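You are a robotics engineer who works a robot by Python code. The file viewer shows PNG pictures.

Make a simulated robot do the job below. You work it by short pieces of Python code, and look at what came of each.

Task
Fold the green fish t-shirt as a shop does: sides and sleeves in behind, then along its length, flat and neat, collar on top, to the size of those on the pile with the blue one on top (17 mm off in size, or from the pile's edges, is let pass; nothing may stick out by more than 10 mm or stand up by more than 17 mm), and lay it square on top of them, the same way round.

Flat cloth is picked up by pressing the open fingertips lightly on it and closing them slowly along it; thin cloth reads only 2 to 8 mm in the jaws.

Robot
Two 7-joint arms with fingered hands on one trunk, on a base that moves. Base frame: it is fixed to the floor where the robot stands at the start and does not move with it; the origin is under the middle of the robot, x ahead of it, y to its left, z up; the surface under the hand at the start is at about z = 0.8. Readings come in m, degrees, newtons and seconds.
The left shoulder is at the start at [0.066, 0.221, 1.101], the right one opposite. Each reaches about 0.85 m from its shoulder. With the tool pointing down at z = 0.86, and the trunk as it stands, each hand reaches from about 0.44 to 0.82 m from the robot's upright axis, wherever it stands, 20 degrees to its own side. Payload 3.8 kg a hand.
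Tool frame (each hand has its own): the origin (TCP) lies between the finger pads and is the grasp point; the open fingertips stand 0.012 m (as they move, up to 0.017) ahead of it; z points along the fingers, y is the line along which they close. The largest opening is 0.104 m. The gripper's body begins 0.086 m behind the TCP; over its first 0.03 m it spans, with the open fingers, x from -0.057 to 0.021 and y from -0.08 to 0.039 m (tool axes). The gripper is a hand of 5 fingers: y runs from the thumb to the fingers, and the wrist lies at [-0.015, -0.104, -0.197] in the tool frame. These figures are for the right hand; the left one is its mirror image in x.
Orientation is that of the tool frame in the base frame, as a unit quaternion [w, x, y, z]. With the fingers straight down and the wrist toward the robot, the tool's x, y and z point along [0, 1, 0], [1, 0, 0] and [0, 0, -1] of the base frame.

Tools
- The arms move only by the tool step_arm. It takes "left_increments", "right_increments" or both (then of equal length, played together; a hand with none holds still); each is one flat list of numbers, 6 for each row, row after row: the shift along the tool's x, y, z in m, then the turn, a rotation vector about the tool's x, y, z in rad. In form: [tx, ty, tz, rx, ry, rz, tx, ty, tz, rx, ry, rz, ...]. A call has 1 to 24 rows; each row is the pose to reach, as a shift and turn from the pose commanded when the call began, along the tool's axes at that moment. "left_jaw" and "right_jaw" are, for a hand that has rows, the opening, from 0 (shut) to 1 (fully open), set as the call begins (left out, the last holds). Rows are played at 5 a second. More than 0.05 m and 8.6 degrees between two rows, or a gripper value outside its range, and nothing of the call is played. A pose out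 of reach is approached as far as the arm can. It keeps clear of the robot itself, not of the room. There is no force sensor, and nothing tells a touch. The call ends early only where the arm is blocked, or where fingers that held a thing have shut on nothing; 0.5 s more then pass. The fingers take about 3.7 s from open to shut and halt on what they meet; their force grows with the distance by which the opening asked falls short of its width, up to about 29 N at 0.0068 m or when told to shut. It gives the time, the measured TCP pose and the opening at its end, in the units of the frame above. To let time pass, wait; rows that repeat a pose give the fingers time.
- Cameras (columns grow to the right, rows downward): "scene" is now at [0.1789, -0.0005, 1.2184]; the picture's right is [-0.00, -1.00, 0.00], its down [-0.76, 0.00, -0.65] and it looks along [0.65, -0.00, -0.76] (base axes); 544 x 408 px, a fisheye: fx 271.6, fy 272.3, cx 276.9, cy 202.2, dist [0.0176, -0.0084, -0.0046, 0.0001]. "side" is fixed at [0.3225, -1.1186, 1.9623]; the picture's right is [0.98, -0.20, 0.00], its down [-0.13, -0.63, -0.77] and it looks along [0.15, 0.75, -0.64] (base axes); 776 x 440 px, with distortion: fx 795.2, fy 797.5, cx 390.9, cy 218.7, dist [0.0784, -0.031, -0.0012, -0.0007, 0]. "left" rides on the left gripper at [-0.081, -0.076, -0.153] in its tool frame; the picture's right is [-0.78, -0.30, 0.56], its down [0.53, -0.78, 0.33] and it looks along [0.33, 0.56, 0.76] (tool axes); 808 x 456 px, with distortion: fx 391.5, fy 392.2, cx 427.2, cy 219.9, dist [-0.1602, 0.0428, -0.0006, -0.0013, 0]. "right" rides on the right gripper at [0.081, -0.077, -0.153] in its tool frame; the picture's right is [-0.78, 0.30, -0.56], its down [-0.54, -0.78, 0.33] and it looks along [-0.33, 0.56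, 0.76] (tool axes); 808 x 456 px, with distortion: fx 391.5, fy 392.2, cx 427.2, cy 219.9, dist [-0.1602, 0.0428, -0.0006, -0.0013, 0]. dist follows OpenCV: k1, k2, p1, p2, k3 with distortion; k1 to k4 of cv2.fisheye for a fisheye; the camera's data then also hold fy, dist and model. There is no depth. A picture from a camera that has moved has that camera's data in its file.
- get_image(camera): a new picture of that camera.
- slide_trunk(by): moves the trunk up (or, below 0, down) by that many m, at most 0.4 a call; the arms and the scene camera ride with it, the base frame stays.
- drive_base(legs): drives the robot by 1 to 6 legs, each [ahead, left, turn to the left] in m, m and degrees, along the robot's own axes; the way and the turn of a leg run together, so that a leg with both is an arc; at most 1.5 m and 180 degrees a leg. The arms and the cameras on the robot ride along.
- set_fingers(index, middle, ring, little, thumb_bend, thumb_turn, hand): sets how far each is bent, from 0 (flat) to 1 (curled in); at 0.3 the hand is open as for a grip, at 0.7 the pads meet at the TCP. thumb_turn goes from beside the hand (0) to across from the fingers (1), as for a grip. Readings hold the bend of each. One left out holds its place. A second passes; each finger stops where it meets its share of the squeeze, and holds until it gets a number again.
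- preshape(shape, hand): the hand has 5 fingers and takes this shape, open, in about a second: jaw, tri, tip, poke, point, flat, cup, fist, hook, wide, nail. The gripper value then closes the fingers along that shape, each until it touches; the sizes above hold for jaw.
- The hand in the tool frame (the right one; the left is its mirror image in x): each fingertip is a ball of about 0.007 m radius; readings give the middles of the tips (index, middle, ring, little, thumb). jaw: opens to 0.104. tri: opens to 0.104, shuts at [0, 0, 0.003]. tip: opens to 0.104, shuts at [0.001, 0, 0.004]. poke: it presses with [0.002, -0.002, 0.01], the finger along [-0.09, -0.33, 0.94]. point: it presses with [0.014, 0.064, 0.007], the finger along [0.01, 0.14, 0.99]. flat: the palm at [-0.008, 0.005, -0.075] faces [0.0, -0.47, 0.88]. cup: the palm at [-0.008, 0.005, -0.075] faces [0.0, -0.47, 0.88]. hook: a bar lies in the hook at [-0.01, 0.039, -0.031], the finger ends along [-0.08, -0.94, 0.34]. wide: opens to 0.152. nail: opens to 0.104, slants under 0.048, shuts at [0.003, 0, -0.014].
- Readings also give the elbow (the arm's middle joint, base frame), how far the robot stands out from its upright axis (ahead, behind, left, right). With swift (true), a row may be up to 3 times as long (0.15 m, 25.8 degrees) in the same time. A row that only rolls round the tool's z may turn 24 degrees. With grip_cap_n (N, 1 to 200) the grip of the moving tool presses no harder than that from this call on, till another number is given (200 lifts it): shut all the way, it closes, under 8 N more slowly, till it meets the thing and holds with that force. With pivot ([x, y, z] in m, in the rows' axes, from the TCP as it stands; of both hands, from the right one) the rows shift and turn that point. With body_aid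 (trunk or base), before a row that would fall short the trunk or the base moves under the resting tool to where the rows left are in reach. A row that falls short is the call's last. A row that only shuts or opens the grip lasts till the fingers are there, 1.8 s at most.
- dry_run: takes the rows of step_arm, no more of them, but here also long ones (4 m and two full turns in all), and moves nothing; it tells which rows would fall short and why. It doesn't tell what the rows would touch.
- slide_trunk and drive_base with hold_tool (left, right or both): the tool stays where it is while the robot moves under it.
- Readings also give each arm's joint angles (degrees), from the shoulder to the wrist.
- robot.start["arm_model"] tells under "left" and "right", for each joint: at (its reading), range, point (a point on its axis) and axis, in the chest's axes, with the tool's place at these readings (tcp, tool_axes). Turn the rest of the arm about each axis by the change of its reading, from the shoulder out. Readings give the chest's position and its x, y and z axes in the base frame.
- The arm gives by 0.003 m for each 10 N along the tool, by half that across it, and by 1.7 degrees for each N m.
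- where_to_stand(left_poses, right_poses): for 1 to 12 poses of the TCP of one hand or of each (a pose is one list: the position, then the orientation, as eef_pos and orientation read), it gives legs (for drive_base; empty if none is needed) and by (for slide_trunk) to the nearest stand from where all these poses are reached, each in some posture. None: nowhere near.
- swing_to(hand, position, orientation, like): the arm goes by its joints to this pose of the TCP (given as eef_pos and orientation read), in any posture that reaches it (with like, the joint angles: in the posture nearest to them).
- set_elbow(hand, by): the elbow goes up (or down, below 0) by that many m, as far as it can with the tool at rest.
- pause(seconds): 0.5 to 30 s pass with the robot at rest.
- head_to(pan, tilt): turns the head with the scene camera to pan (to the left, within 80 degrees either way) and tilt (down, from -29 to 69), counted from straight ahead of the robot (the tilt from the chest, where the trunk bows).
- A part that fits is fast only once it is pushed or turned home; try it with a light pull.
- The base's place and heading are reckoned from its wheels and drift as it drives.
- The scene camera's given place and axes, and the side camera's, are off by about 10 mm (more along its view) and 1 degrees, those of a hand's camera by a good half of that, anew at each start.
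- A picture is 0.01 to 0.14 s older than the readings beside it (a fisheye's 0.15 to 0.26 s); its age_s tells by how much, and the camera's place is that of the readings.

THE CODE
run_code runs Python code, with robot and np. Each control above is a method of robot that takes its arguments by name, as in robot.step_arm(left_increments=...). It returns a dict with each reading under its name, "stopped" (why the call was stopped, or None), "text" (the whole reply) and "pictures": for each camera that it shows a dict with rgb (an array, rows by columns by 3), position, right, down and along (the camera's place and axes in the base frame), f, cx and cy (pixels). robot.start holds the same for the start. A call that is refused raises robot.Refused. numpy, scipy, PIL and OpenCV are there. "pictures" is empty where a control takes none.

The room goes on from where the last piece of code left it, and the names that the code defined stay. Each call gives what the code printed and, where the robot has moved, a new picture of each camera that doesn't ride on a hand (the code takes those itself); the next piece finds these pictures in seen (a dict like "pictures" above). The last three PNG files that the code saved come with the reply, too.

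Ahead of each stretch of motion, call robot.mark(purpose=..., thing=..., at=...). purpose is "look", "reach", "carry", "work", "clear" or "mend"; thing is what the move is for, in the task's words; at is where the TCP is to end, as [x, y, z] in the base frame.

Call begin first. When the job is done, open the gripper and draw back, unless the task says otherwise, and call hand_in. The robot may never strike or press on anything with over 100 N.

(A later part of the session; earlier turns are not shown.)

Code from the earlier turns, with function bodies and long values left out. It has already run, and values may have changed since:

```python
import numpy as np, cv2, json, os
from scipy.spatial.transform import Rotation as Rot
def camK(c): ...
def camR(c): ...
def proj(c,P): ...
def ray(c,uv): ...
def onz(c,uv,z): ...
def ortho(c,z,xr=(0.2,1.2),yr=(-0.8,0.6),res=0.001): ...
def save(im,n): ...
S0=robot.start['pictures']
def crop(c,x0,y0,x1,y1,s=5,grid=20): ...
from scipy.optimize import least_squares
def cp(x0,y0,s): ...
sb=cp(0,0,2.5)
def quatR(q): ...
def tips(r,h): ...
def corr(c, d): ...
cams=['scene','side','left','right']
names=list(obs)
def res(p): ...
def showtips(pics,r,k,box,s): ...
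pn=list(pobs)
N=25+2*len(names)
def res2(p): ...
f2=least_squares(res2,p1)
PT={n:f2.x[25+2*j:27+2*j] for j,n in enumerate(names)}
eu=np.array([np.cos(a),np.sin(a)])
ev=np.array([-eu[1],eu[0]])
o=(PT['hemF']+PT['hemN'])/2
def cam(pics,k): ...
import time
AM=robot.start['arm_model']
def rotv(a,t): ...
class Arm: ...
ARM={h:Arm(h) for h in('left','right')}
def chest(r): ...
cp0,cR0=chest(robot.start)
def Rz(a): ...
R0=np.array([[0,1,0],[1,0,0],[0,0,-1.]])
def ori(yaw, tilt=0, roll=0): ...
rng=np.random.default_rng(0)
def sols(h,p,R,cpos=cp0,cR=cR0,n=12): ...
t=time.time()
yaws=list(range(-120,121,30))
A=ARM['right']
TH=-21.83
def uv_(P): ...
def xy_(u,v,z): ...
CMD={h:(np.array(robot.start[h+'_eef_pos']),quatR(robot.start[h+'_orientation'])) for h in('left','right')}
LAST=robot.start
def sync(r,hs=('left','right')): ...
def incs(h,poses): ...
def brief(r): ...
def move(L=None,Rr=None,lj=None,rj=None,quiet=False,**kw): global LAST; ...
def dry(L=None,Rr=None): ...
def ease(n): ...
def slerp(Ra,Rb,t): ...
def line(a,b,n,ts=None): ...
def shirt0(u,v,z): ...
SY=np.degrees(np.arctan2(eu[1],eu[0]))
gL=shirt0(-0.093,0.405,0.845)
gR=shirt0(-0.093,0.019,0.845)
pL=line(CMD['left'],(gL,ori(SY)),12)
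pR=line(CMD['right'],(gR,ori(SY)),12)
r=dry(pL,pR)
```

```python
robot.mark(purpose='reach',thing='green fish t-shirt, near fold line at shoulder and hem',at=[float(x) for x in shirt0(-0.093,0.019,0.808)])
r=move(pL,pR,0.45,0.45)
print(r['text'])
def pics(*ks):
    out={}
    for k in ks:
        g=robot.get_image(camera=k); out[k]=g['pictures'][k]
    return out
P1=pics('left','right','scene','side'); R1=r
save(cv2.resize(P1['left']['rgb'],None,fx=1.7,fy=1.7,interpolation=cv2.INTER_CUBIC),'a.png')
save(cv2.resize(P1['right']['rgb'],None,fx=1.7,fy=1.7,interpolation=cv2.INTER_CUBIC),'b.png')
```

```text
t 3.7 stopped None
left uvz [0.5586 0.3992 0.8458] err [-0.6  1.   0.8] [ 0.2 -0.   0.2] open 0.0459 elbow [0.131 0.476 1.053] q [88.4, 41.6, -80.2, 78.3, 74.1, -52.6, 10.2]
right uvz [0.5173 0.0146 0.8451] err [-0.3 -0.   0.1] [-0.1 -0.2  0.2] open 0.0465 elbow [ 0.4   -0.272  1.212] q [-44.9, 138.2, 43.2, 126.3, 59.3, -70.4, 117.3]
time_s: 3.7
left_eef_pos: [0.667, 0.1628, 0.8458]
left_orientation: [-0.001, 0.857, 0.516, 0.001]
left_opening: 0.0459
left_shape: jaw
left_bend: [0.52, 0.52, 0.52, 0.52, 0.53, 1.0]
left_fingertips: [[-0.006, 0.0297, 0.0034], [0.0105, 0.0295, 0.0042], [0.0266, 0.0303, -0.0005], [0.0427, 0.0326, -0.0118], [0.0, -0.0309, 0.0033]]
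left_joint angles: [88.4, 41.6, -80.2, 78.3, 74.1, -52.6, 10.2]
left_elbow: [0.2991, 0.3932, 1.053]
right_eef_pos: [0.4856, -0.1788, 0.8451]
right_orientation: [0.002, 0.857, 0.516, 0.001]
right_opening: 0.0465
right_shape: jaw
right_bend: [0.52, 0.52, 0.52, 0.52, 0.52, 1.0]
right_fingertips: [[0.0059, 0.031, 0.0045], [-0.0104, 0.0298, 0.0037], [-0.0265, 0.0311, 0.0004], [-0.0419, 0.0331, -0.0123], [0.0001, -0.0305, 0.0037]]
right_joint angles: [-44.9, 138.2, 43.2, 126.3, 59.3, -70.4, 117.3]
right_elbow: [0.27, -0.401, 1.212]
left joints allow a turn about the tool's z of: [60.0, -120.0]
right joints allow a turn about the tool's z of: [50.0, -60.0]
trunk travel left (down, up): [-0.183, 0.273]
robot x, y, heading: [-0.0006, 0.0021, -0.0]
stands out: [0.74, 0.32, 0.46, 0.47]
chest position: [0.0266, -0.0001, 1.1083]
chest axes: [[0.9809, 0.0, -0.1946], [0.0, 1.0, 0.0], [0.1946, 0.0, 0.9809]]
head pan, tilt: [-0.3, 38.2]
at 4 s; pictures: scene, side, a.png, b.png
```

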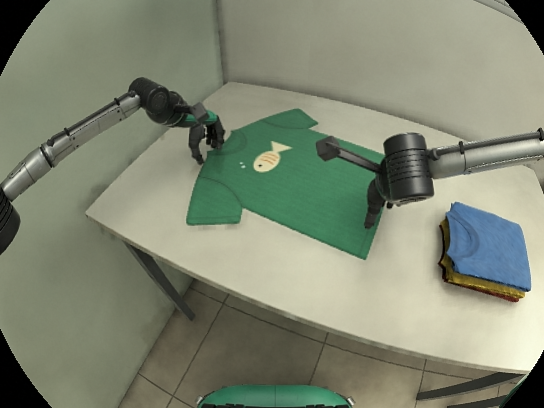

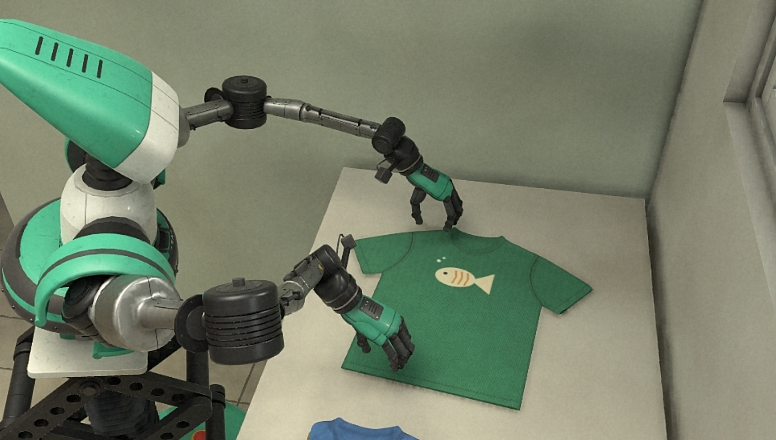

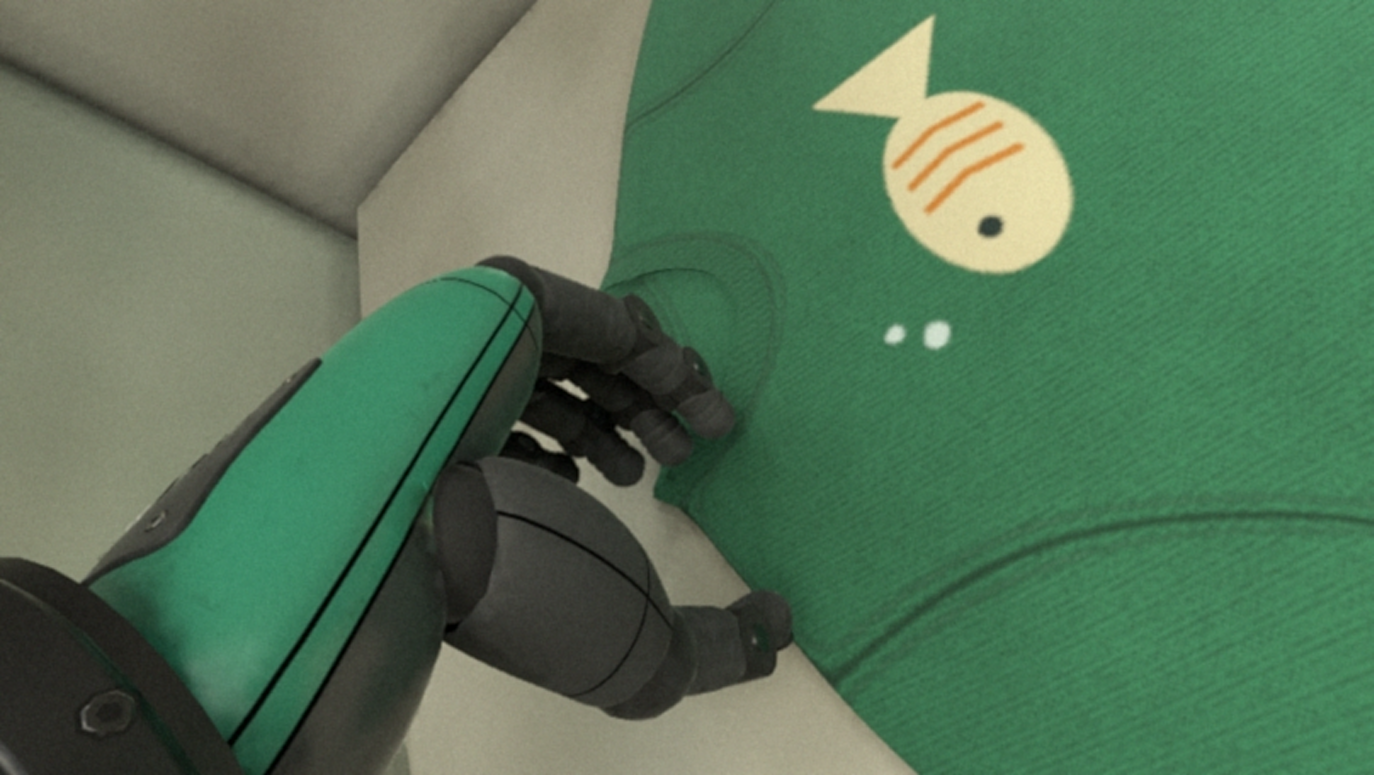

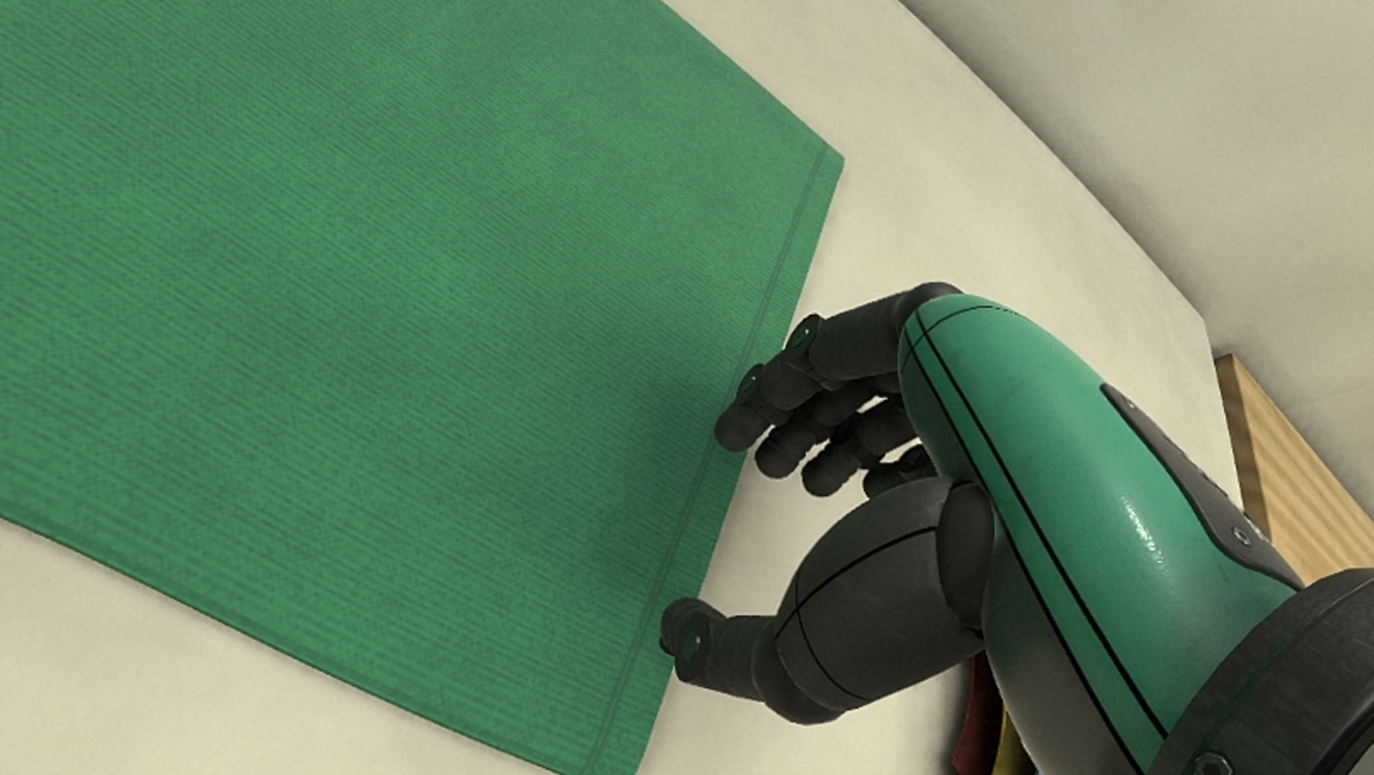

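```python
k17=cp(0,0,1.7)
obsL={'eye':k17(990,227),'b1':k17(936,335),'b2':k17(894,334),'t1':k17(811,107),'t2':k17(935,14),'colN':k17(654,496),'shN':k17(834,684),'shF':k17(626,130),'TcF':k17(358,208)}
obsR={'hemF':k17(845,159)}
linesR=[(('hemN','pitN'),[k17(0,520),k17(280,650),k17(558,773)]),(('hemN','hemF'),[k17(637,773),k17(712,565),k17(790,322)]),(('hemF','pitF'),[k17(663,0)])]
TL1=tips(R1,'left'); TR1=tips(R1,'right')
anch1=[('left',TL1[0],k17(713,418)),('left',TL1[1],k17(671,443)),('left',TL1[2],k17(624,466)),('right',TR1[0],k17(735,431)),('right',TR1[1],k17(775,458)),('right',TR1[2],k17(821,476))]
M=len(f2.x)
def res3(p):
    out=list(res2(p[:M])); z=p[24]
    T0={'left':p[N:N+3],'right':p[N+3:N+6]}; T={'left':p[M:M+3],'right':p[M+3:M+6]}; W={'left':p[M+6:M+9],'right':p[M+9:M+12]}
    C={}
    for h in T:
        i=cams.index(h); C[h]=corr(P1[h],p[6*i:6*i+6]+np.r_[0,0,0,W[h]]); C[h]['position']=C[h]['position']+T[h]
        out+=list((T[h]-T0[h])/0.002)+list(W[h]/np.radians(0.25))
    pt=lambda n:np.array([p[25+2*names.index(n)],p[26+2*names.index(n)],z-(0.004 if n.startswith('Tc') else 0)])
    for h,ob in(('left',obsL),('right',obsR)):
        for n,uv in ob.items(): out+=list((proj(C[h],pt(n))-uv)/(0.6 if n in('eye','b1','b2') else 1.2))
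    for (a,b),uvs in linesR:
        Q=onz(C['right'],uvs,z)[:,:2]; d=(pt(b)-pt(a))[:2]; d/=np.linalg.norm(d)
        out+=list(((Q-pt(a)[:2])@np.array([-d[1],d[0]]))/0.001)
    for h,P,uv in anch1: out+=list((proj(C[h],P+T[h])-uv)/2)
    return np.array(out)
f3=least_squares(res3,np.r_[f2.x,f2.x[N:N+6],np.zeros(6)]); p=f3.x
print(f3.cost,p[24]); print(np.round(p[:24].reshape(4,6)*[1e3,1e3,1e3,57.3,57.3,57.3],2),np.round(p[N:N+6]*1e3,1),np.round(p[M:M+6]*1e3,1),np.degrees(p[M+6:]).round(2))
cov=np.linalg.inv(f3.jac.T@f3.jac)
for j,h in enumerate(('left','right')):
    g=np.zeros(len(p)); g[24]=1; g[M+3*j+2]=-1; print(h,'cloth z as told',g@p,np.sqrt(g@cov@g))
CD={k:p[6*i:6*i+6] for i,k in enumerate(cams)}
PT={n:p[25+2*j:27+2*j] for j,n in enumerate(names)}
TO={'left':p[M:M+3],'right':p[M+3:M+6]}
d=PT['hemF']-PT['hemN']; a=np.arctan2(d[1],d[0]); eu=np.array([np.cos(a),np.sin(a)]); ev=np.array([-eu[1],eu[0]]); o=(PT['hemF']+PT['hemN'])/2; SY=np.degrees(a)
for n in names: print(n,np.round(PT[n],4),np.round([(PT[n]-o)@eu,(PT[n]-o)@ev],4))
for j,n in enumerate(pn): print(n,np.round(uv_(p[N+6+3*j:N+9+3*j]),4))
for h in TO:
    q=np.array(R1[h+'_eef_pos'])+TO[h]; print(h,(q[:2]-o)@eu,(q[:2]-o)@ev,q[2])
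```

```text
27.026368288912142 0.8030304284632422
[[-2.75 -2.95 -7.19  0.83 -0.17 -0.6 ]
 [-5.93  1.71  2.3  -0.13  0.07  0.39]
 [-0.05 -2.1   4.12 -0.17  0.59  0.37]
 [-1.17 -4.19 -5.54  0.76  0.09 -0.43]] [-0.6 -1.1 -2.1  1.2  0.7  1.8] [-0.4 -1.6 -2.4  3.4  1.5  2.2] [ 0.08  0.03 -0.07  0.17  0.    0.17]
left cloth z as told 0.8054468873783 0.0021047131994878614
right cloth z as told 0.8008302616865534 0.0017764833699963625
eye [0.665  0.0432] [-0.0383  0.2991]
b1 [0.6611 0.083 ] [-0.0605  0.3323]
b2 [0.674  0.0889] [-0.0518  0.3437]
t1 [0.7653 0.0186] [0.0618 0.3244]
t2 [ 0.7357 -0.0364] [0.0615 0.262 ]
hemN [ 0.4116 -0.1607] [-0.1661  0.    ]
hemF [ 0.7049 -0.3168] [0.1661 0.    ]
pitN [0.5341 0.0716] [-0.1672  0.2626]
pitF [ 0.8297 -0.0855] [0.1675 0.2628]
slN2 [0.4954 0.0752] [-0.2031  0.2476]
slN1 [0.4873 0.1806] [-0.2597  0.3368]
slF2 [ 0.8565 -0.117 ] [0.2061 0.2476]
slF1 [ 0.9475 -0.0643] [0.2616 0.3369]
colN [0.7228 0.1842] [-0.0535  0.4507]
colF [0.8187 0.1344] [0.0545 0.4517]
shN [0.6261 0.1876] [-0.1404  0.4082]
shF [0.8754 0.0534] [0.1426 0.4069]
TcF [1.1811 0.1944] [0.3462 0.6751]
TcN [0.5165 0.4611] [-0.3658  0.5982]
bcolF [ 0.5754 -0.1364  0.8499]
bcolN [ 0.4746 -0.1361  0.8504]
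bhemF [ 0.6147 -0.1549  0.8483]
bFR [ 0.6168 -0.3485  0.8536]
left -0.09237270913554009 0.4039831844162265 0.8433835410849423
right -0.09005352067119769 0.021781219069278813 0.8473001667766888
at 4 s; pictures: none, as the robot has not moved
```

```python
def tgt(h,P): return np.asarray(P)-TO[h]
aL=tgt('left',shirt0(-0.093,0.405,0.8145)); aR=tgt('right',shirt0(-0.093,0.019,0.8145))
r=move(line(CMD['left'],(aL,ori(SY)),5),line(CMD['right'],(aR,ori(SY)),5))
def fing(r):
    for h in('left','right'): print(h,r[h+'_bend'],np.round(np.array(r[h+'_fingertips'])*1e3,1).tolist(),'tipz',np.round(tips(r,h)[:,2]-0.007,4))
fing(r)
Pa=pics('left','right')
def shift(h,d,n=1): return line(CMD[h],(CMD[h][0]+np.asarray(d,float),CMD[h][1]),n)
r=move(shift('left',[0,0,-0.003],2),shift('right',[0,0,-0.003],2)); fing(r)
Pb=pics('left','right')
save(np.vstack([np.hstack([crop(P['left'],330,180,560,430,3),crop(P['right'],300,180,530,430,3)]) for P in(Pa,Pb)]),'a.png')
```

```text
t 5.2 stopped None
left uvz [0.5574 0.4005 0.8171] err [-0.6  0.5  0.2] [ 0.2 -0.   0.1] open 0.0459 elbow [0.13  0.474 1.041] q [85.6, 41.2, -80.6, 77.2, 72.8, -49.8, 9.8]
right uvz [0.5142 0.0122 0.8123] err [ 0.2 -0.   0. ] [-0.1 -0.2  0.3] open 0.0465 elbow [ 0.408 -0.262  1.198] q [-49.2, 139.7, 41.3, 125.6, 54.3, -69.2, 121.5]
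left [0.52, 0.52, 0.52, 0.52, 0.53, 1.0] [[-6.0, 29.7, 3.4], [10.5, 29.5, 4.2], [26.6, 30.3, -0.5], [42.7, 32.6, -11.8], [0.0, -30.9, 3.3]] tipz [0.8067 0.8059 0.8107 0.822  0.8068]
right [0.52, 0.52, 0.52, 0.52, 0.52, 1.0] [[5.9, 31.0, 4.5], [-10.4, 29.8, 3.7], [-26.5, 31.1, 0.4], [-41.9, 33.1, -12.3], [0.1, -30.5, 3.7]] tipz [0.8009 0.8017 0.805  0.8178 0.8015]
t 6.0 stopped None
left uvz [0.558  0.4005 0.8159] err [-0.   0.3  2. ] [ 0.  -0.3  0.1] open 0.0459 elbow [0.13  0.474 1.04 ] q [85.4, 41.1, -80.6, 76.9, 72.7, -49.5, 9.7]
right uvz [0.5136 0.012  0.8099] err [-0.5  0.1  0.6] [-0.1 -0.2  0.3] open 0.0465 elbow [ 0.408 -0.261  1.197] q [-49.6, 139.9, 41.2, 125.5, 53.8, -69.1, 121.9]
left [0.52, 0.52, 0.52, 0.52, 0.53, 1.0] [[-6.0, 29.7, 3.4], [10.5, 29.5, 4.2], [26.6, 30.3, -0.5], [42.7, 32.6, -11.8], [0.0, -30.9, 3.3]] tipz [0.8056 0.8048 0.8096 0.8209 0.8055]
right [0.52, 0.52, 0.52, 0.52, 0.52, 1.0] [[5.9, 31.0, 4.5], [-10.4, 29.8, 3.7], [-26.5, 31.1, 0.4], [-41.9, 33.1, -12.3], [0.1, -30.5, 3.7]] tipz [0.7985 0.7993 0.8026 0.8154 0.7991]
at 6 s; pictures: scene, side, a.png
```

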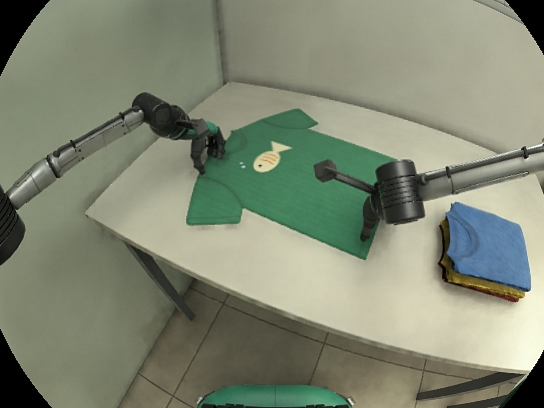

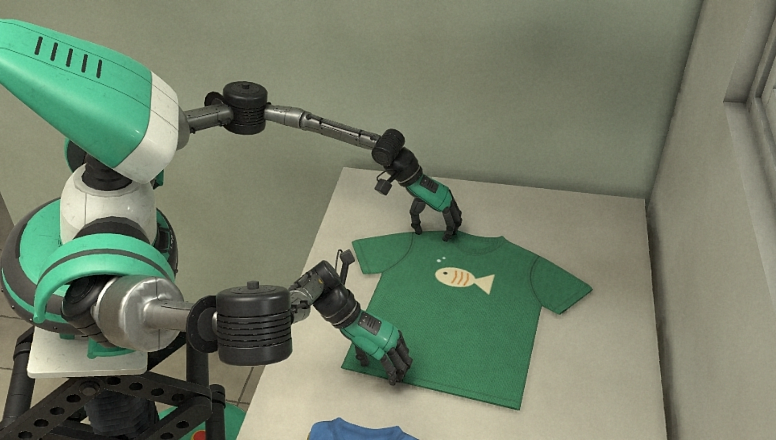

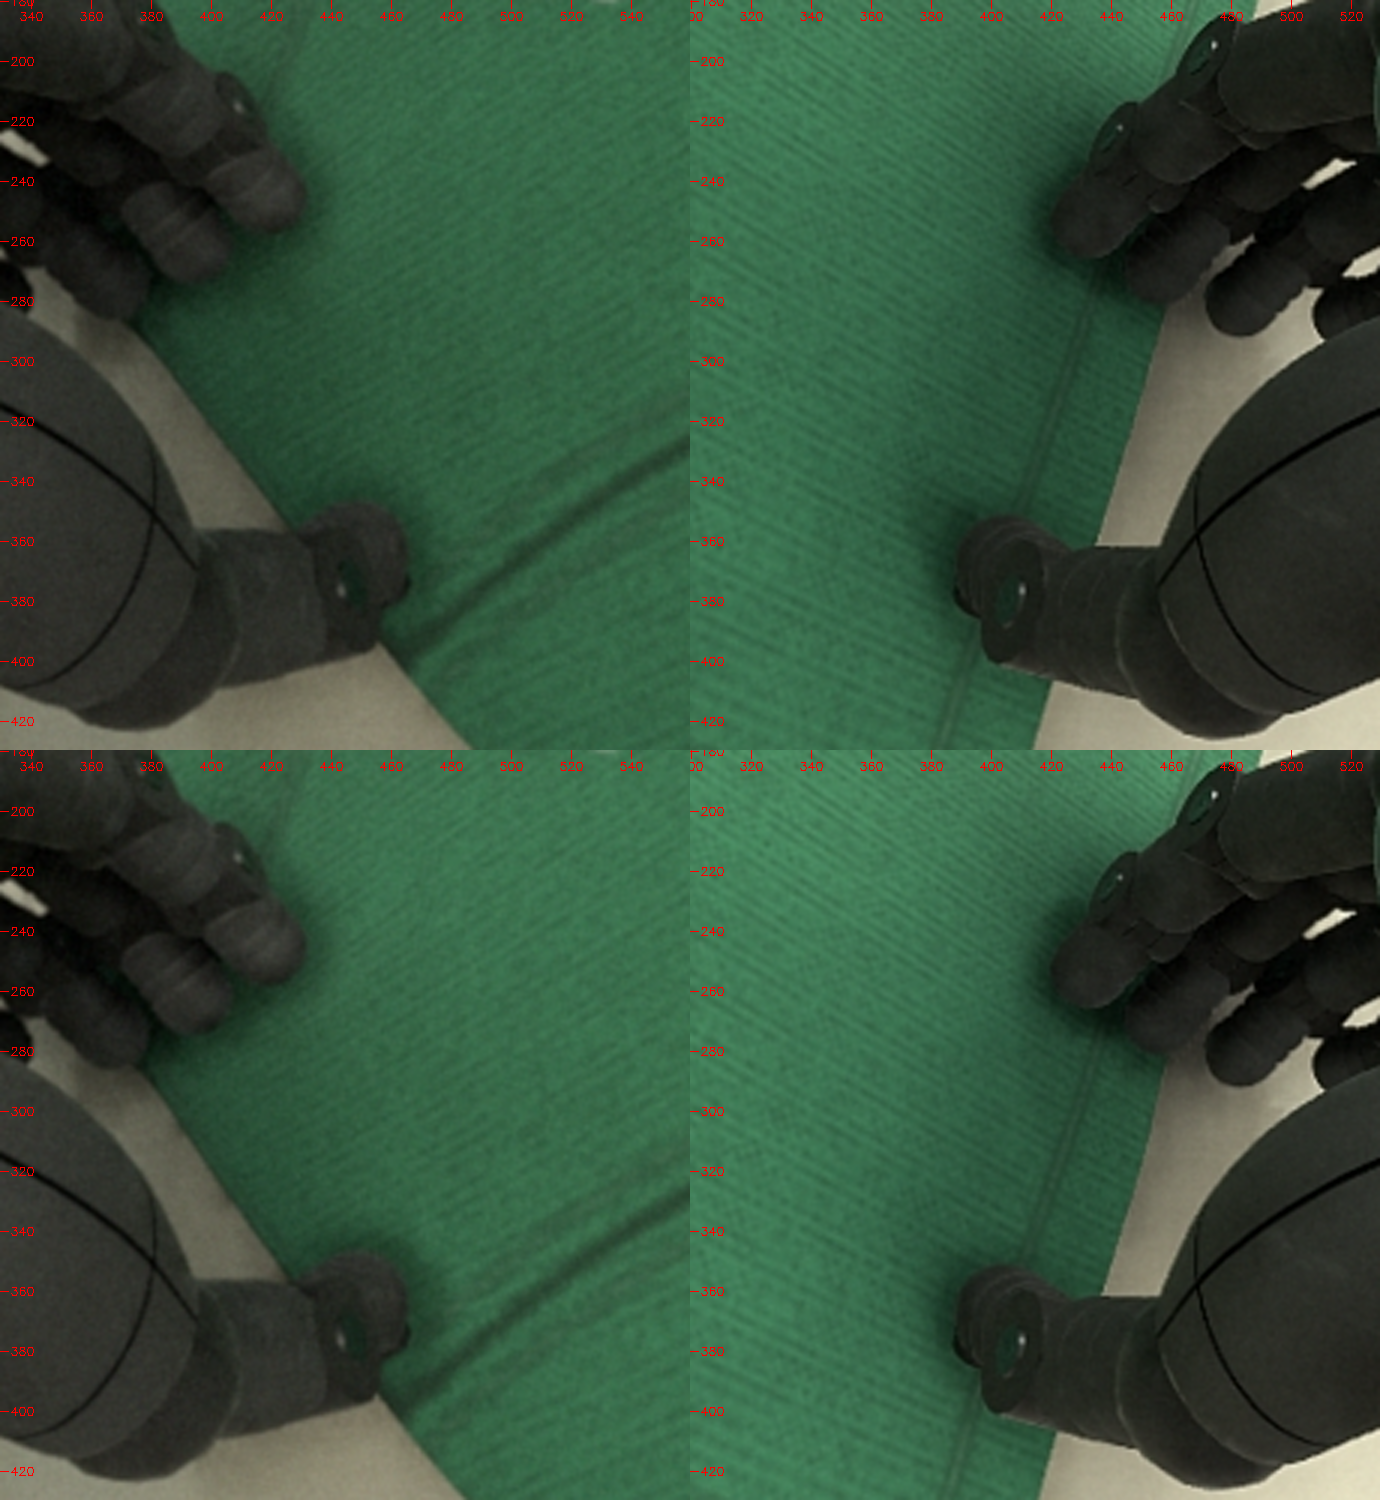

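```python
r=move(shift('left',[0,0,-0.001],1),shift('right',[0,0,-0.002],1)); fing(r)
Pc=pics('left','right')
save(np.hstack([crop(Pc['left'],330,180,560,430,3),crop(Pc['right'],300,180,530,430,3)]),'a.png')
def flow(a,b,box):
    g=lambda c:cv2.cvtColor(c['rgb'],cv2.COLOR_RGB2GRAY).astype(np.float32)[box[1]:box[3],box[0]:box[2]]
    A_,B_=g(a),g(b); A_-=cv2.GaussianBlur(A_,(0,0),6); B_-=cv2.GaussianBlur(B_,(0,0),6)
    return np.round(cv2.phaseCorrelate(A_,B_,cv2.createHanningWindow(A_.shape[::-1],cv2.CV_32F))[0],2)
for h,box in(('left',(560,100,720,260)),('right',(150,250,310,410))):
    print(h,flow(Pa[h],Pb[h],box),flow(Pb[h],Pc[h],box))
    cc=[(box[0]+box[2])/2,(box[1]+box[3])/2]; Q=onz(Pa[h],cc,0.803)[0]; print('per mm down',proj(Pa[h],Q+[0,0,0.001])-cc)
```

```text
t 6.7 stopped None
left uvz [0.5576 0.4005 0.8158] err [-0.4  0.4  2.9] [ 0.1 -0.4  0.1] open 0.0465 elbow [0.13  0.474 1.04 ] q [85.3, 41.2, -80.6, 77.1, 72.5, -49.4, 9.8]
right uvz [0.5137 0.0122 0.8095] err [-0.3  0.2  2.2] [-0.1 -0.3  0.3] open 0.0465 elbow [ 0.409 -0.26   1.196] q [-49.7, 139.9, 41.2, 125.3, 53.8, -69.0, 121.9]
left [0.52, 0.52, 0.52, 0.52, 0.53, 1.0] [[-6.0, 29.7, 3.4], [11.1, 31.4, 4.3], [26.6, 30.3, -0.5], [42.7, 32.6, -11.8], [0.0, -30.9, 3.3]] tipz [0.8055 0.8047 0.8096 0.8209 0.8054]
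right [0.52, 0.52, 0.52, 0.52, 0.52, 1.0] [[6.2, 29.9, 4.5], [-10.4, 29.8, 3.7], [-26.5, 31.1, 0.4], [-41.9, 33.1, -12.3], [0.1, -30.5, 3.7]] tipz [0.7982 0.7989 0.8022 0.8149 0.7986]
left [ 0.14 -0.37] [-0.89 -0.56]
per mm down [-0.2793278  -0.96606878]
right [ 1.18 -1.82] [0.43 0.55]
per mm down [ 0.36655703 -0.27327811]
at 7 s; pictures: scene, side, a.png
```

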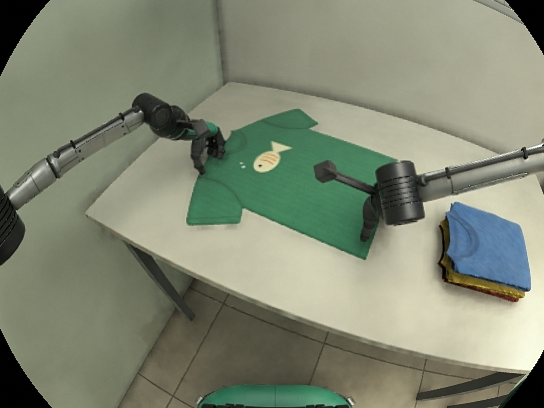

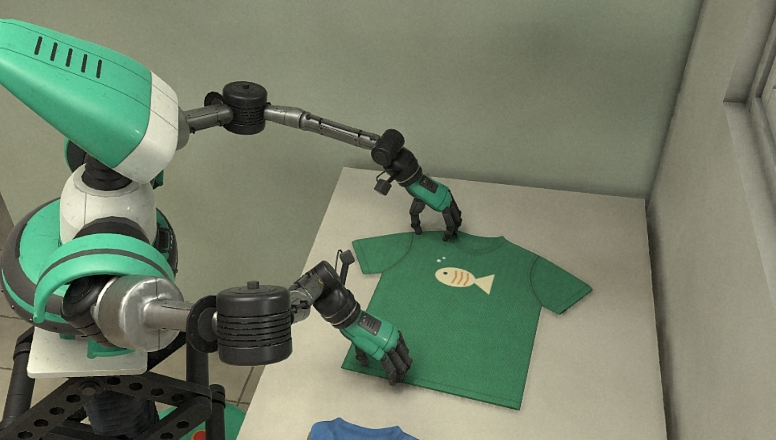

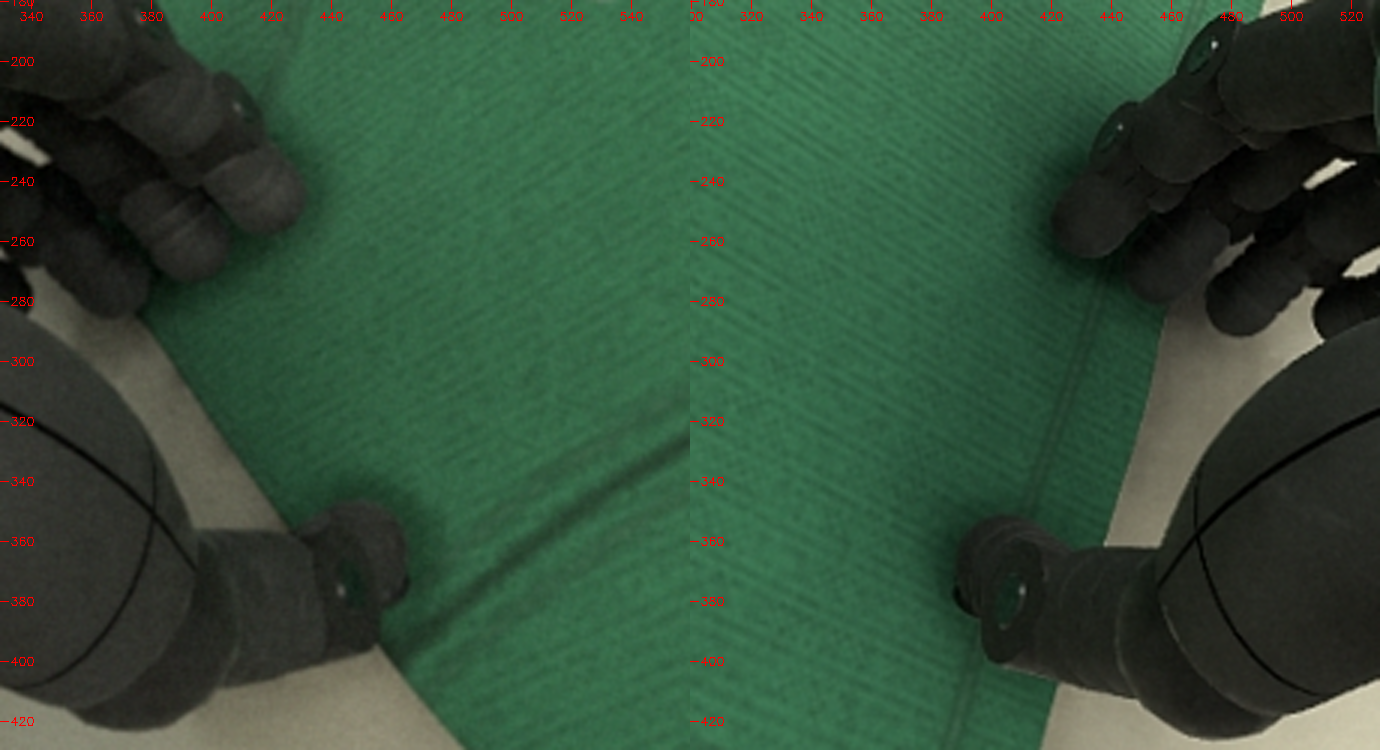

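```python
r=move(shift('left',[0,0,0.001],10),shift('right',[0,0,0.0003],10),0.0,0.0); fing(r)
Pd=pics('left','right')
save(np.hstack([crop(Pd['left'],300,130,600,450,2.5 and 3),crop(Pd['right'],260,130,560,450,3)]),'a.png')
```

```text
t 11.1 stopped None
left uvz [0.5568 0.3997 0.8162] err [-1.4  0.   2.3] [ 0.  -0.3  0.1] open 0.0 elbow [0.13  0.474 1.04 ] q [85.4, 41.2, -80.6, 77.2, 72.7, -49.6, 9.8]
right uvz [0.5134 0.0124 0.8101] err [-0.5  0.5  2.5] [-0.1 -0.3  0.3] open 0.0 elbow [ 0.409 -0.26   1.196] q [-49.6, 139.9, 41.3, 125.4, 53.8, -69.1, 121.9]
left [0.69, 0.7, 0.72, 0.72, 0.7, 1.0] [[-5.3, 4.9, 4.5], [12.4, 5.6, 3.6], [27.1, -1.0, 1.3], [41.7, 2.1, -11.3], [-0.5, -9.4, 4.1]] tipz [0.8047 0.8057 0.808  0.8206 0.8051]
right [0.69, 0.71, 0.72, 0.72, 0.69, 1.0] [[7.3, 2.6, 3.6], [-9.1, 4.3, 4.0], [-27.5, -0.2, -0.3], [-41.7, 2.2, -12.0], [0.6, -11.1, 4.1]] tipz [0.7995 0.7991 0.8034 0.8151 0.7989]
at 11 s; pictures: scene, side, a.png
```

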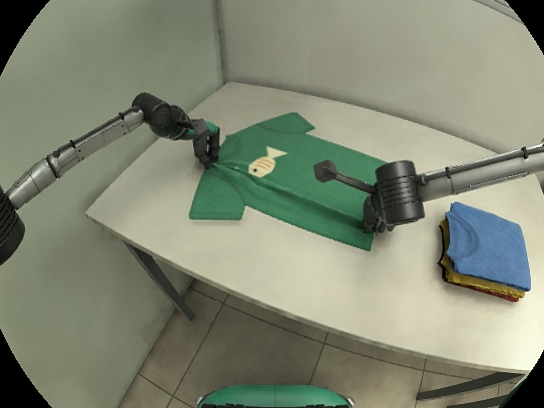

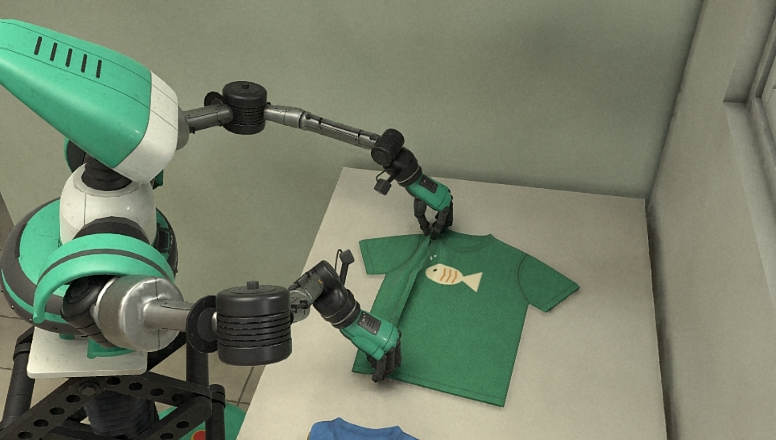

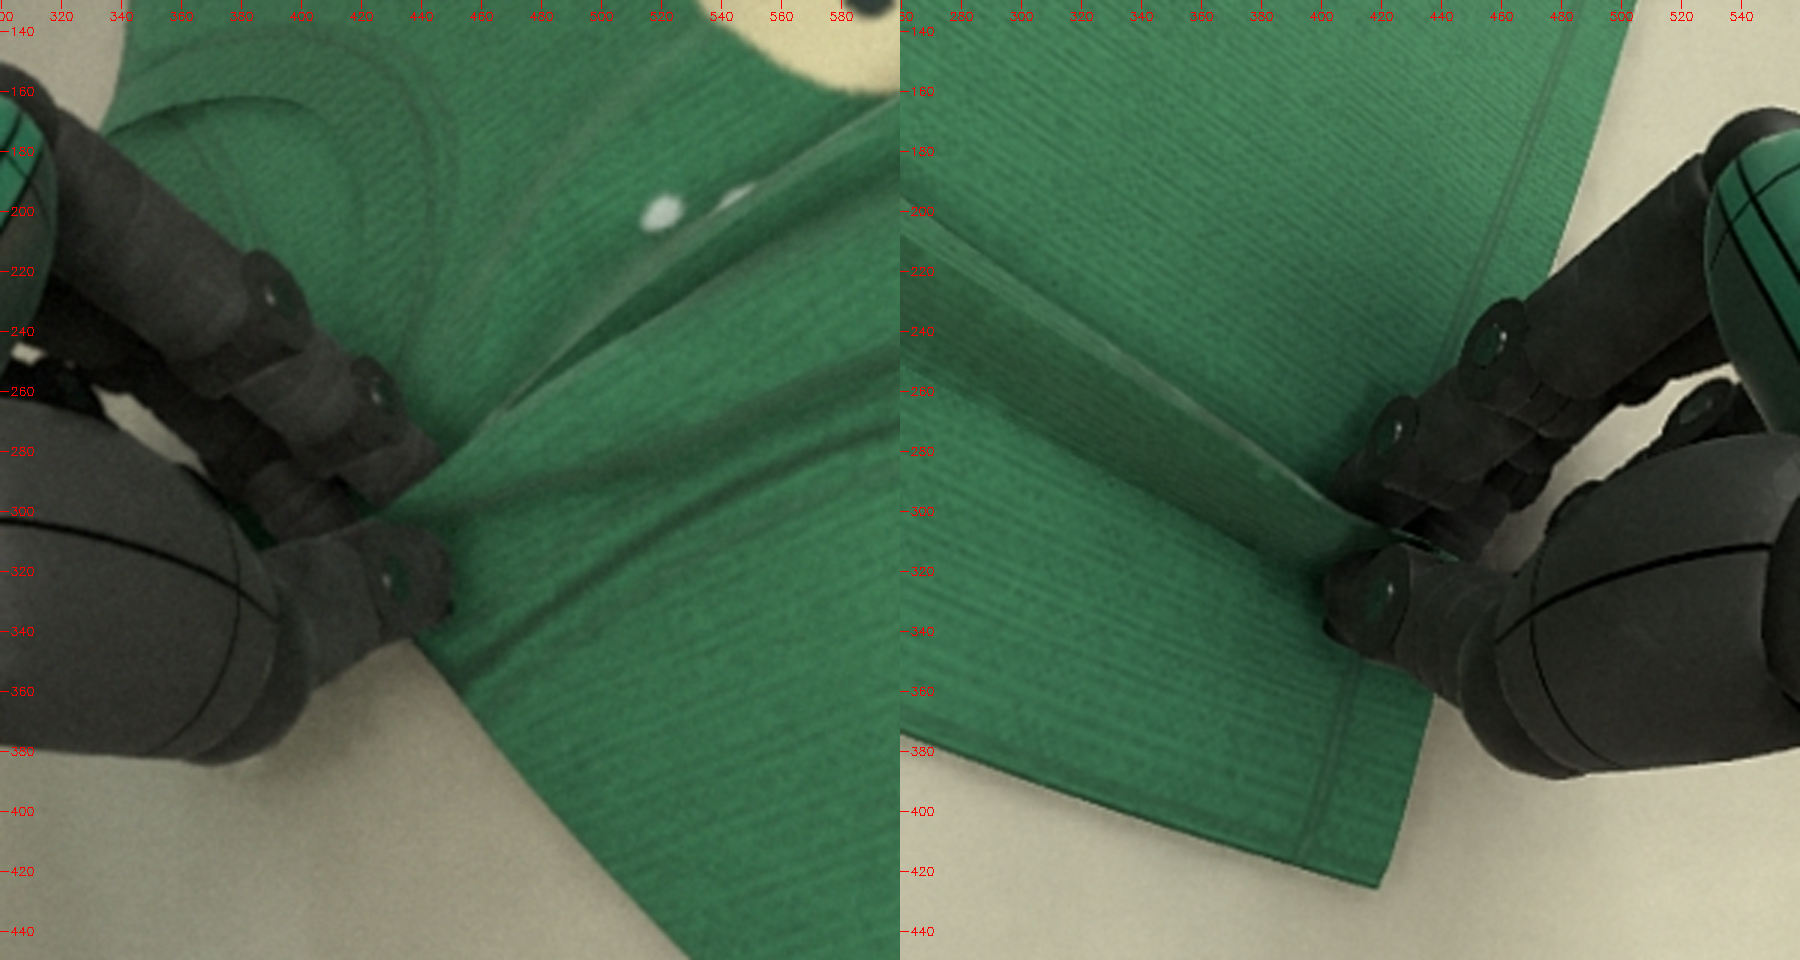

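```python
ZT={'left':0.8158,'right':0.8097}   # told TCP height with the tips on the cloth
EV=np.r_[ev,0]; EU=np.r_[eu,0]
robot.mark(purpose='work',thing='green fish t-shirt, lift by the fold line to fold the sides in behind',at=[float(x) for x in xy_(0.46,0.0,1.19)])
bL=CMD['left'][0].copy(); bR=CMD['right'][0].copy(); bL[2]=ZT['left']; bR[2]=ZT['right']
up=np.array([0,0,1.])
r=move(line(CMD['left'],(bL+0.09*up+0.001*EV,ori(SY)),8),line(CMD['right'],(bR+0.09*up-0.001*EV,ori(SY)),8))
Pe=pics('left','right','side','scene')
save(np.vstack([cv2.resize(Pe[h]['rgb'],None,fx=1.4,fy=1.4,interpolation=cv2.INTER_CUBIC) for h in('left','right')]),'a.png')
save(crop(Pe['side'],300,150,600,440,4),'b.png')
```

```text
t 13.4 stopped None
left uvz [0.558  0.4014 0.9059] err [-0.2  0.2  0.1] [ 0.1 -0.1  0.1] open 0.0 elbow [0.131 0.479 1.075] q [93.2, 42.2, -77.7, 79.2, 77.1, -59.0, 9.5]
right uvz [0.5135 0.0117 0.9   ] err [-0.2  0.7  0.3] [-0.1  0.1  0.1] open 0.0 elbow [ 0.38  -0.29   1.234] q [-37.2, 135.3, 45.9, 128.2, 68.0, -73.2, 110.9]
at 14 s; pictures: scene, side, a.png, b.png
```

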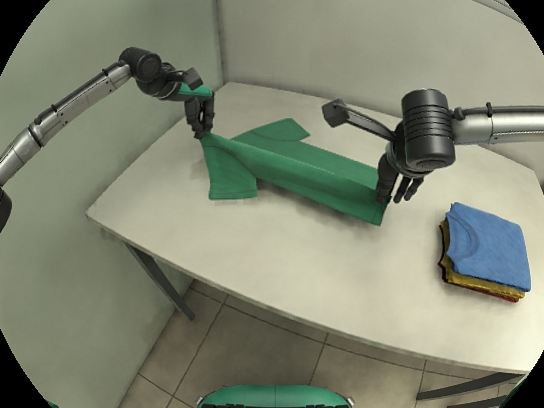

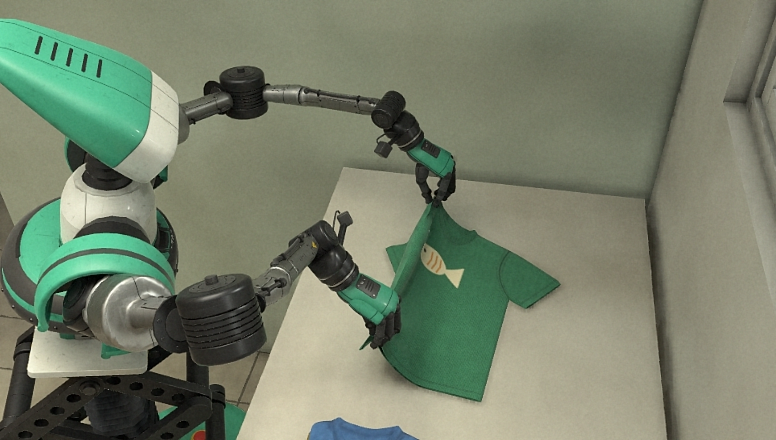

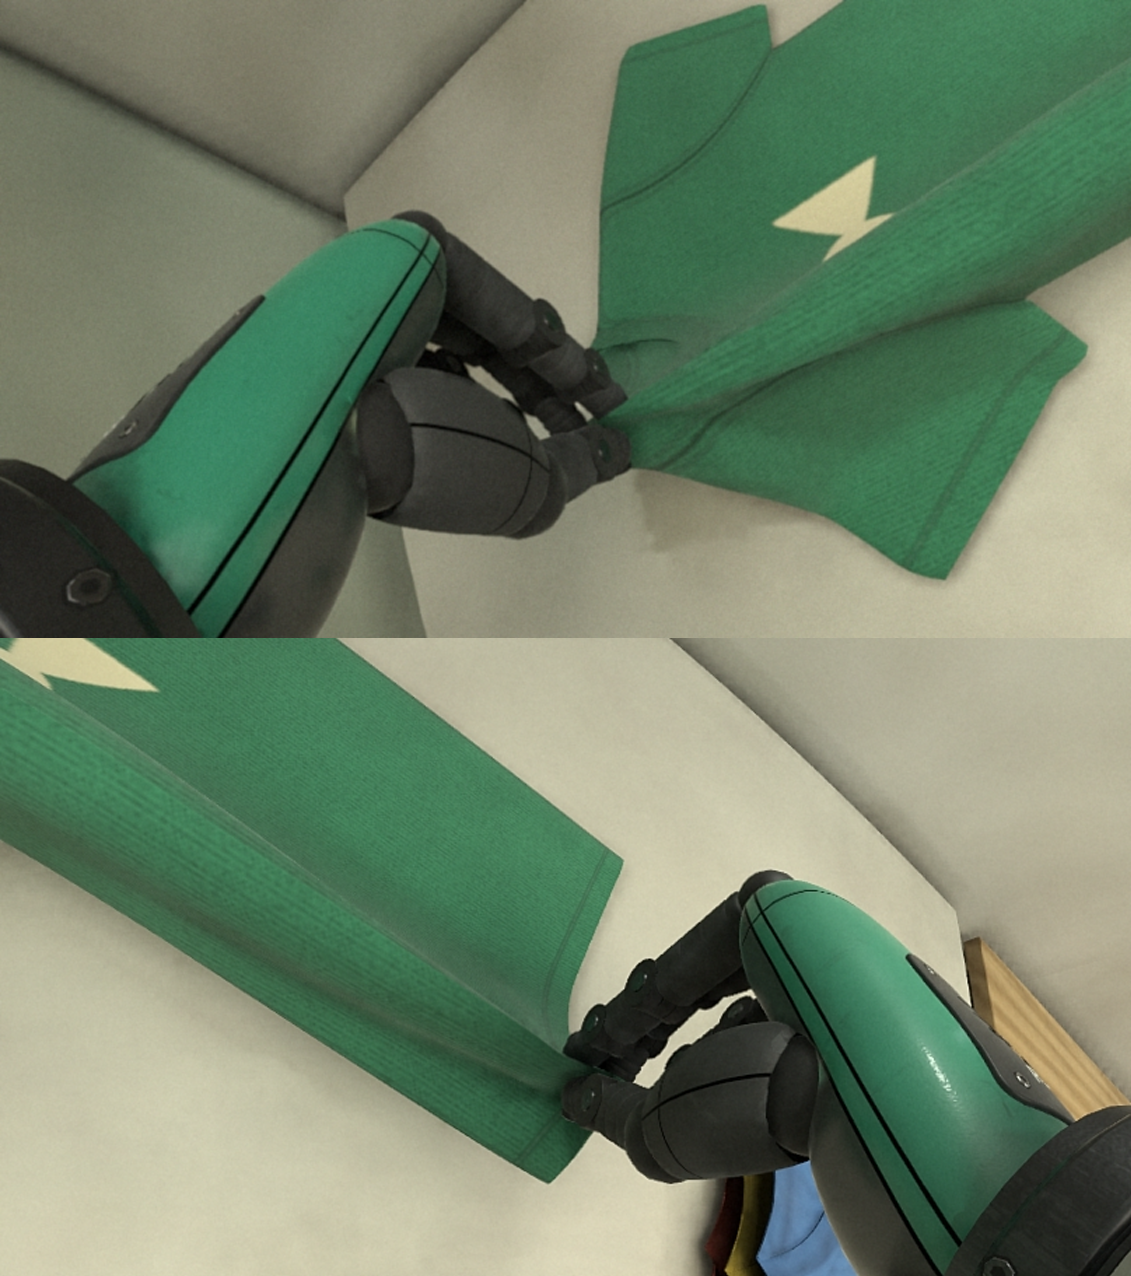

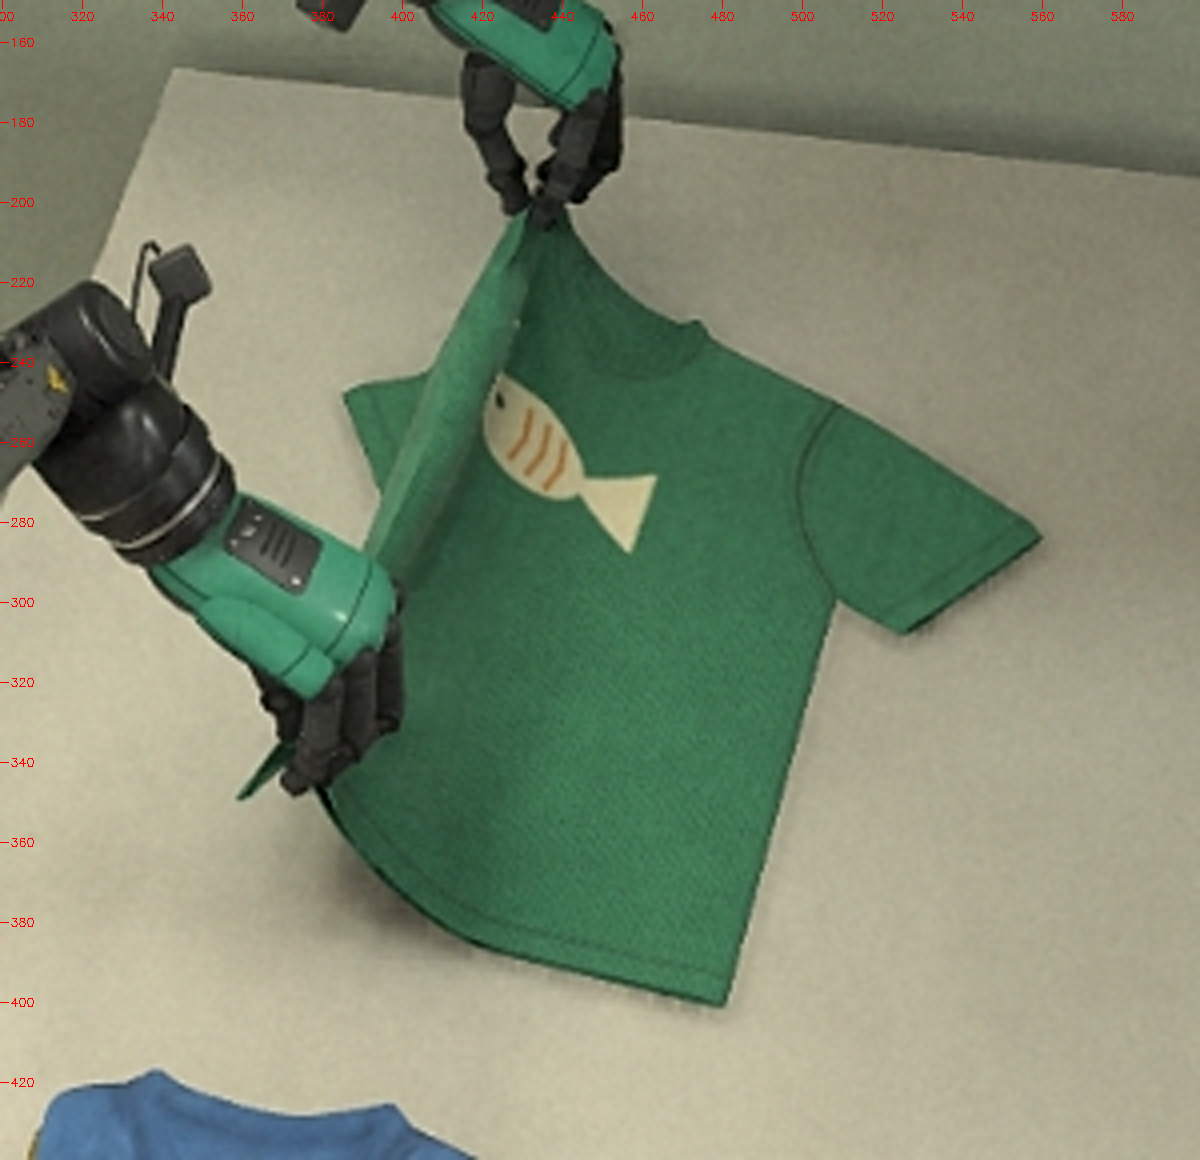

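```python
HALF=np.linalg.norm((CMD['left'][0]+TO['left']-CMD['right'][0]-TO['right'])[:2])/2; print(HALF)
PSI=-12.0; C0=np.array([0.50,0.0,0])
def ridge(a,hgt,tilt=0,psi=PSI,half=None,side=0.0):
    half=HALF if half is None else half
    e1=Rz(psi)@[1,0,0]; e2=Rz(psi)@[0,1,0]; out=[]
    for h,sg in(('left',1),('right',-1)):
        p=C0+a*e1+(sg*half+side)*e2-TO[h]; p[2]=ZT[h]+hgt; out.append((p,ori(psi,tilt)))
    return out
def both(ps): return [p[0] for p in ps],[p[1] for p in ps]
ps=[ridge(0.0,0.39,0),ridge(0.09,0.28,10),ridge(0.18,0.18,25),ridge(0.09,0.09,40),ridge(0.0,0.005,40)]
r=dry(*both(ps))
ps=[ridge(0.0,0.39,20),ridge(0.09,0.28,20),ridge(0.20,0.18,25),ridge(0.09,0.09,45),ridge(-0.02,0.005,45)]
r=dry(*both(ps))
e1=Rz(PSI)@[1,0,0]
for nl in (0.015,0.165):
    L=[(CMD['left'][0],ori(-60)),(C0+nl*e1+[0,0,0.9],ori(PSI-90)),(C0+nl*e1+[0,0,0.815],ori(PSI-90))]
    Rr=[(CMD['right'][0],ori(20)),(C0+(0.18-nl)*e1+[0,0,0.9],ori(PSI+90)),(C0+(0.18-nl)*e1+[0,0,0.815],ori(PSI+90))]
    r=dry(L,Rr)
```

```text
0.19400000000000003
every row is in reach
left fingertips at the last pose, as now bent (base frame): [[0.546, 0.184, 0.82], [0.549, 0.202, 0.821], [0.546, 0.218, 0.82], [0.543, 0.234, 0.831], [0.535, 0.193, 0.811]]
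right fingertips at the last pose, as now bent (base frame): [[0.463, -0.186, 0.815], [0.46, -0.201, 0.815], [0.45, -0.219, 0.815], [0.441, -0.231, 0.826], [0.45, -0.189, 0.805]]
right hand would fall short: row 5 (row 5: joint 1, 2 at its end (1 is at the shoulder); short by 0.012 m and 0.0 degrees; another posture of the arm reaches the last pose; with body_aid the robot looks for a place from which the rows are in reach)
left fingertips at the last pose, as now bent (base frame): [[0.526, 0.188, 0.821], [0.529, 0.206, 0.822], [0.526, 0.222, 0.82], [0.522, 0.238, 0.831], [0.516, 0.197, 0.811]]
right fingertips at the last pose, as now bent (base frame): [[0.443, -0.181, 0.815], [0.44, -0.197, 0.815], [0.431, -0.215, 0.815], [0.421, -0.227, 0.825], [0.432, -0.185, 0.804]]
right hand would fall short: row 2, 3 (row 2: joint 1, 2 at its end (1 is at the shoulder); short by 0.055 m and 13.0 degrees; another posture of the arm reaches the last pose; with body_aid the robot looks for a place from which the rows are in reach)
left fingertips at the last pose, as now bent (base frame): [[0.507, -0.006, 0.81], [0.525, -0.01, 0.811], [0.541, -0.007, 0.814], [0.555, -0.014, 0.827], [0.516, 0.007, 0.811]]
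right fingertips at the last pose, as now bent (base frame): [[0.655, -0.029, 0.811], [0.671, -0.032, 0.811], [0.688, -0.04, 0.815], [0.702, -0.041, 0.827], [0.658, -0.045, 0.811]]
left hand would fall short: row 2, 3 (row 2: joint 4 at its end (1 is at the shoulder); short by 0.048 m and 10.0 degrees; the last pose is in reach with the trunk moved by -0.1 m; with body_aid the robot looks for a place from which the rows are in reach)
right hand would fall short: row 3 (row 3: joint 1, 2 at its end (1 is at the shoulder); short by 0.022 m and 0.0 degrees; another posture of the arm reaches the last pose; with body_aid the robot looks for a place from which the rows are in reach)
left fingertips at the last pose, as now bent (base frame): [[0.654, -0.037, 0.81], [0.672, -0.041, 0.811], [0.688, -0.038, 0.814], [0.702, -0.044, 0.827], [0.663, -0.024, 0.811]]
right fingertips at the last pose, as now bent (base frame): [[0.508, 0.002, 0.811], [0.524, -0.001, 0.811], [0.542, -0.009, 0.815], [0.556, -0.01, 0.827], [0.511, -0.014, 0.811]]
at 14 s; pictures: scene, side
```

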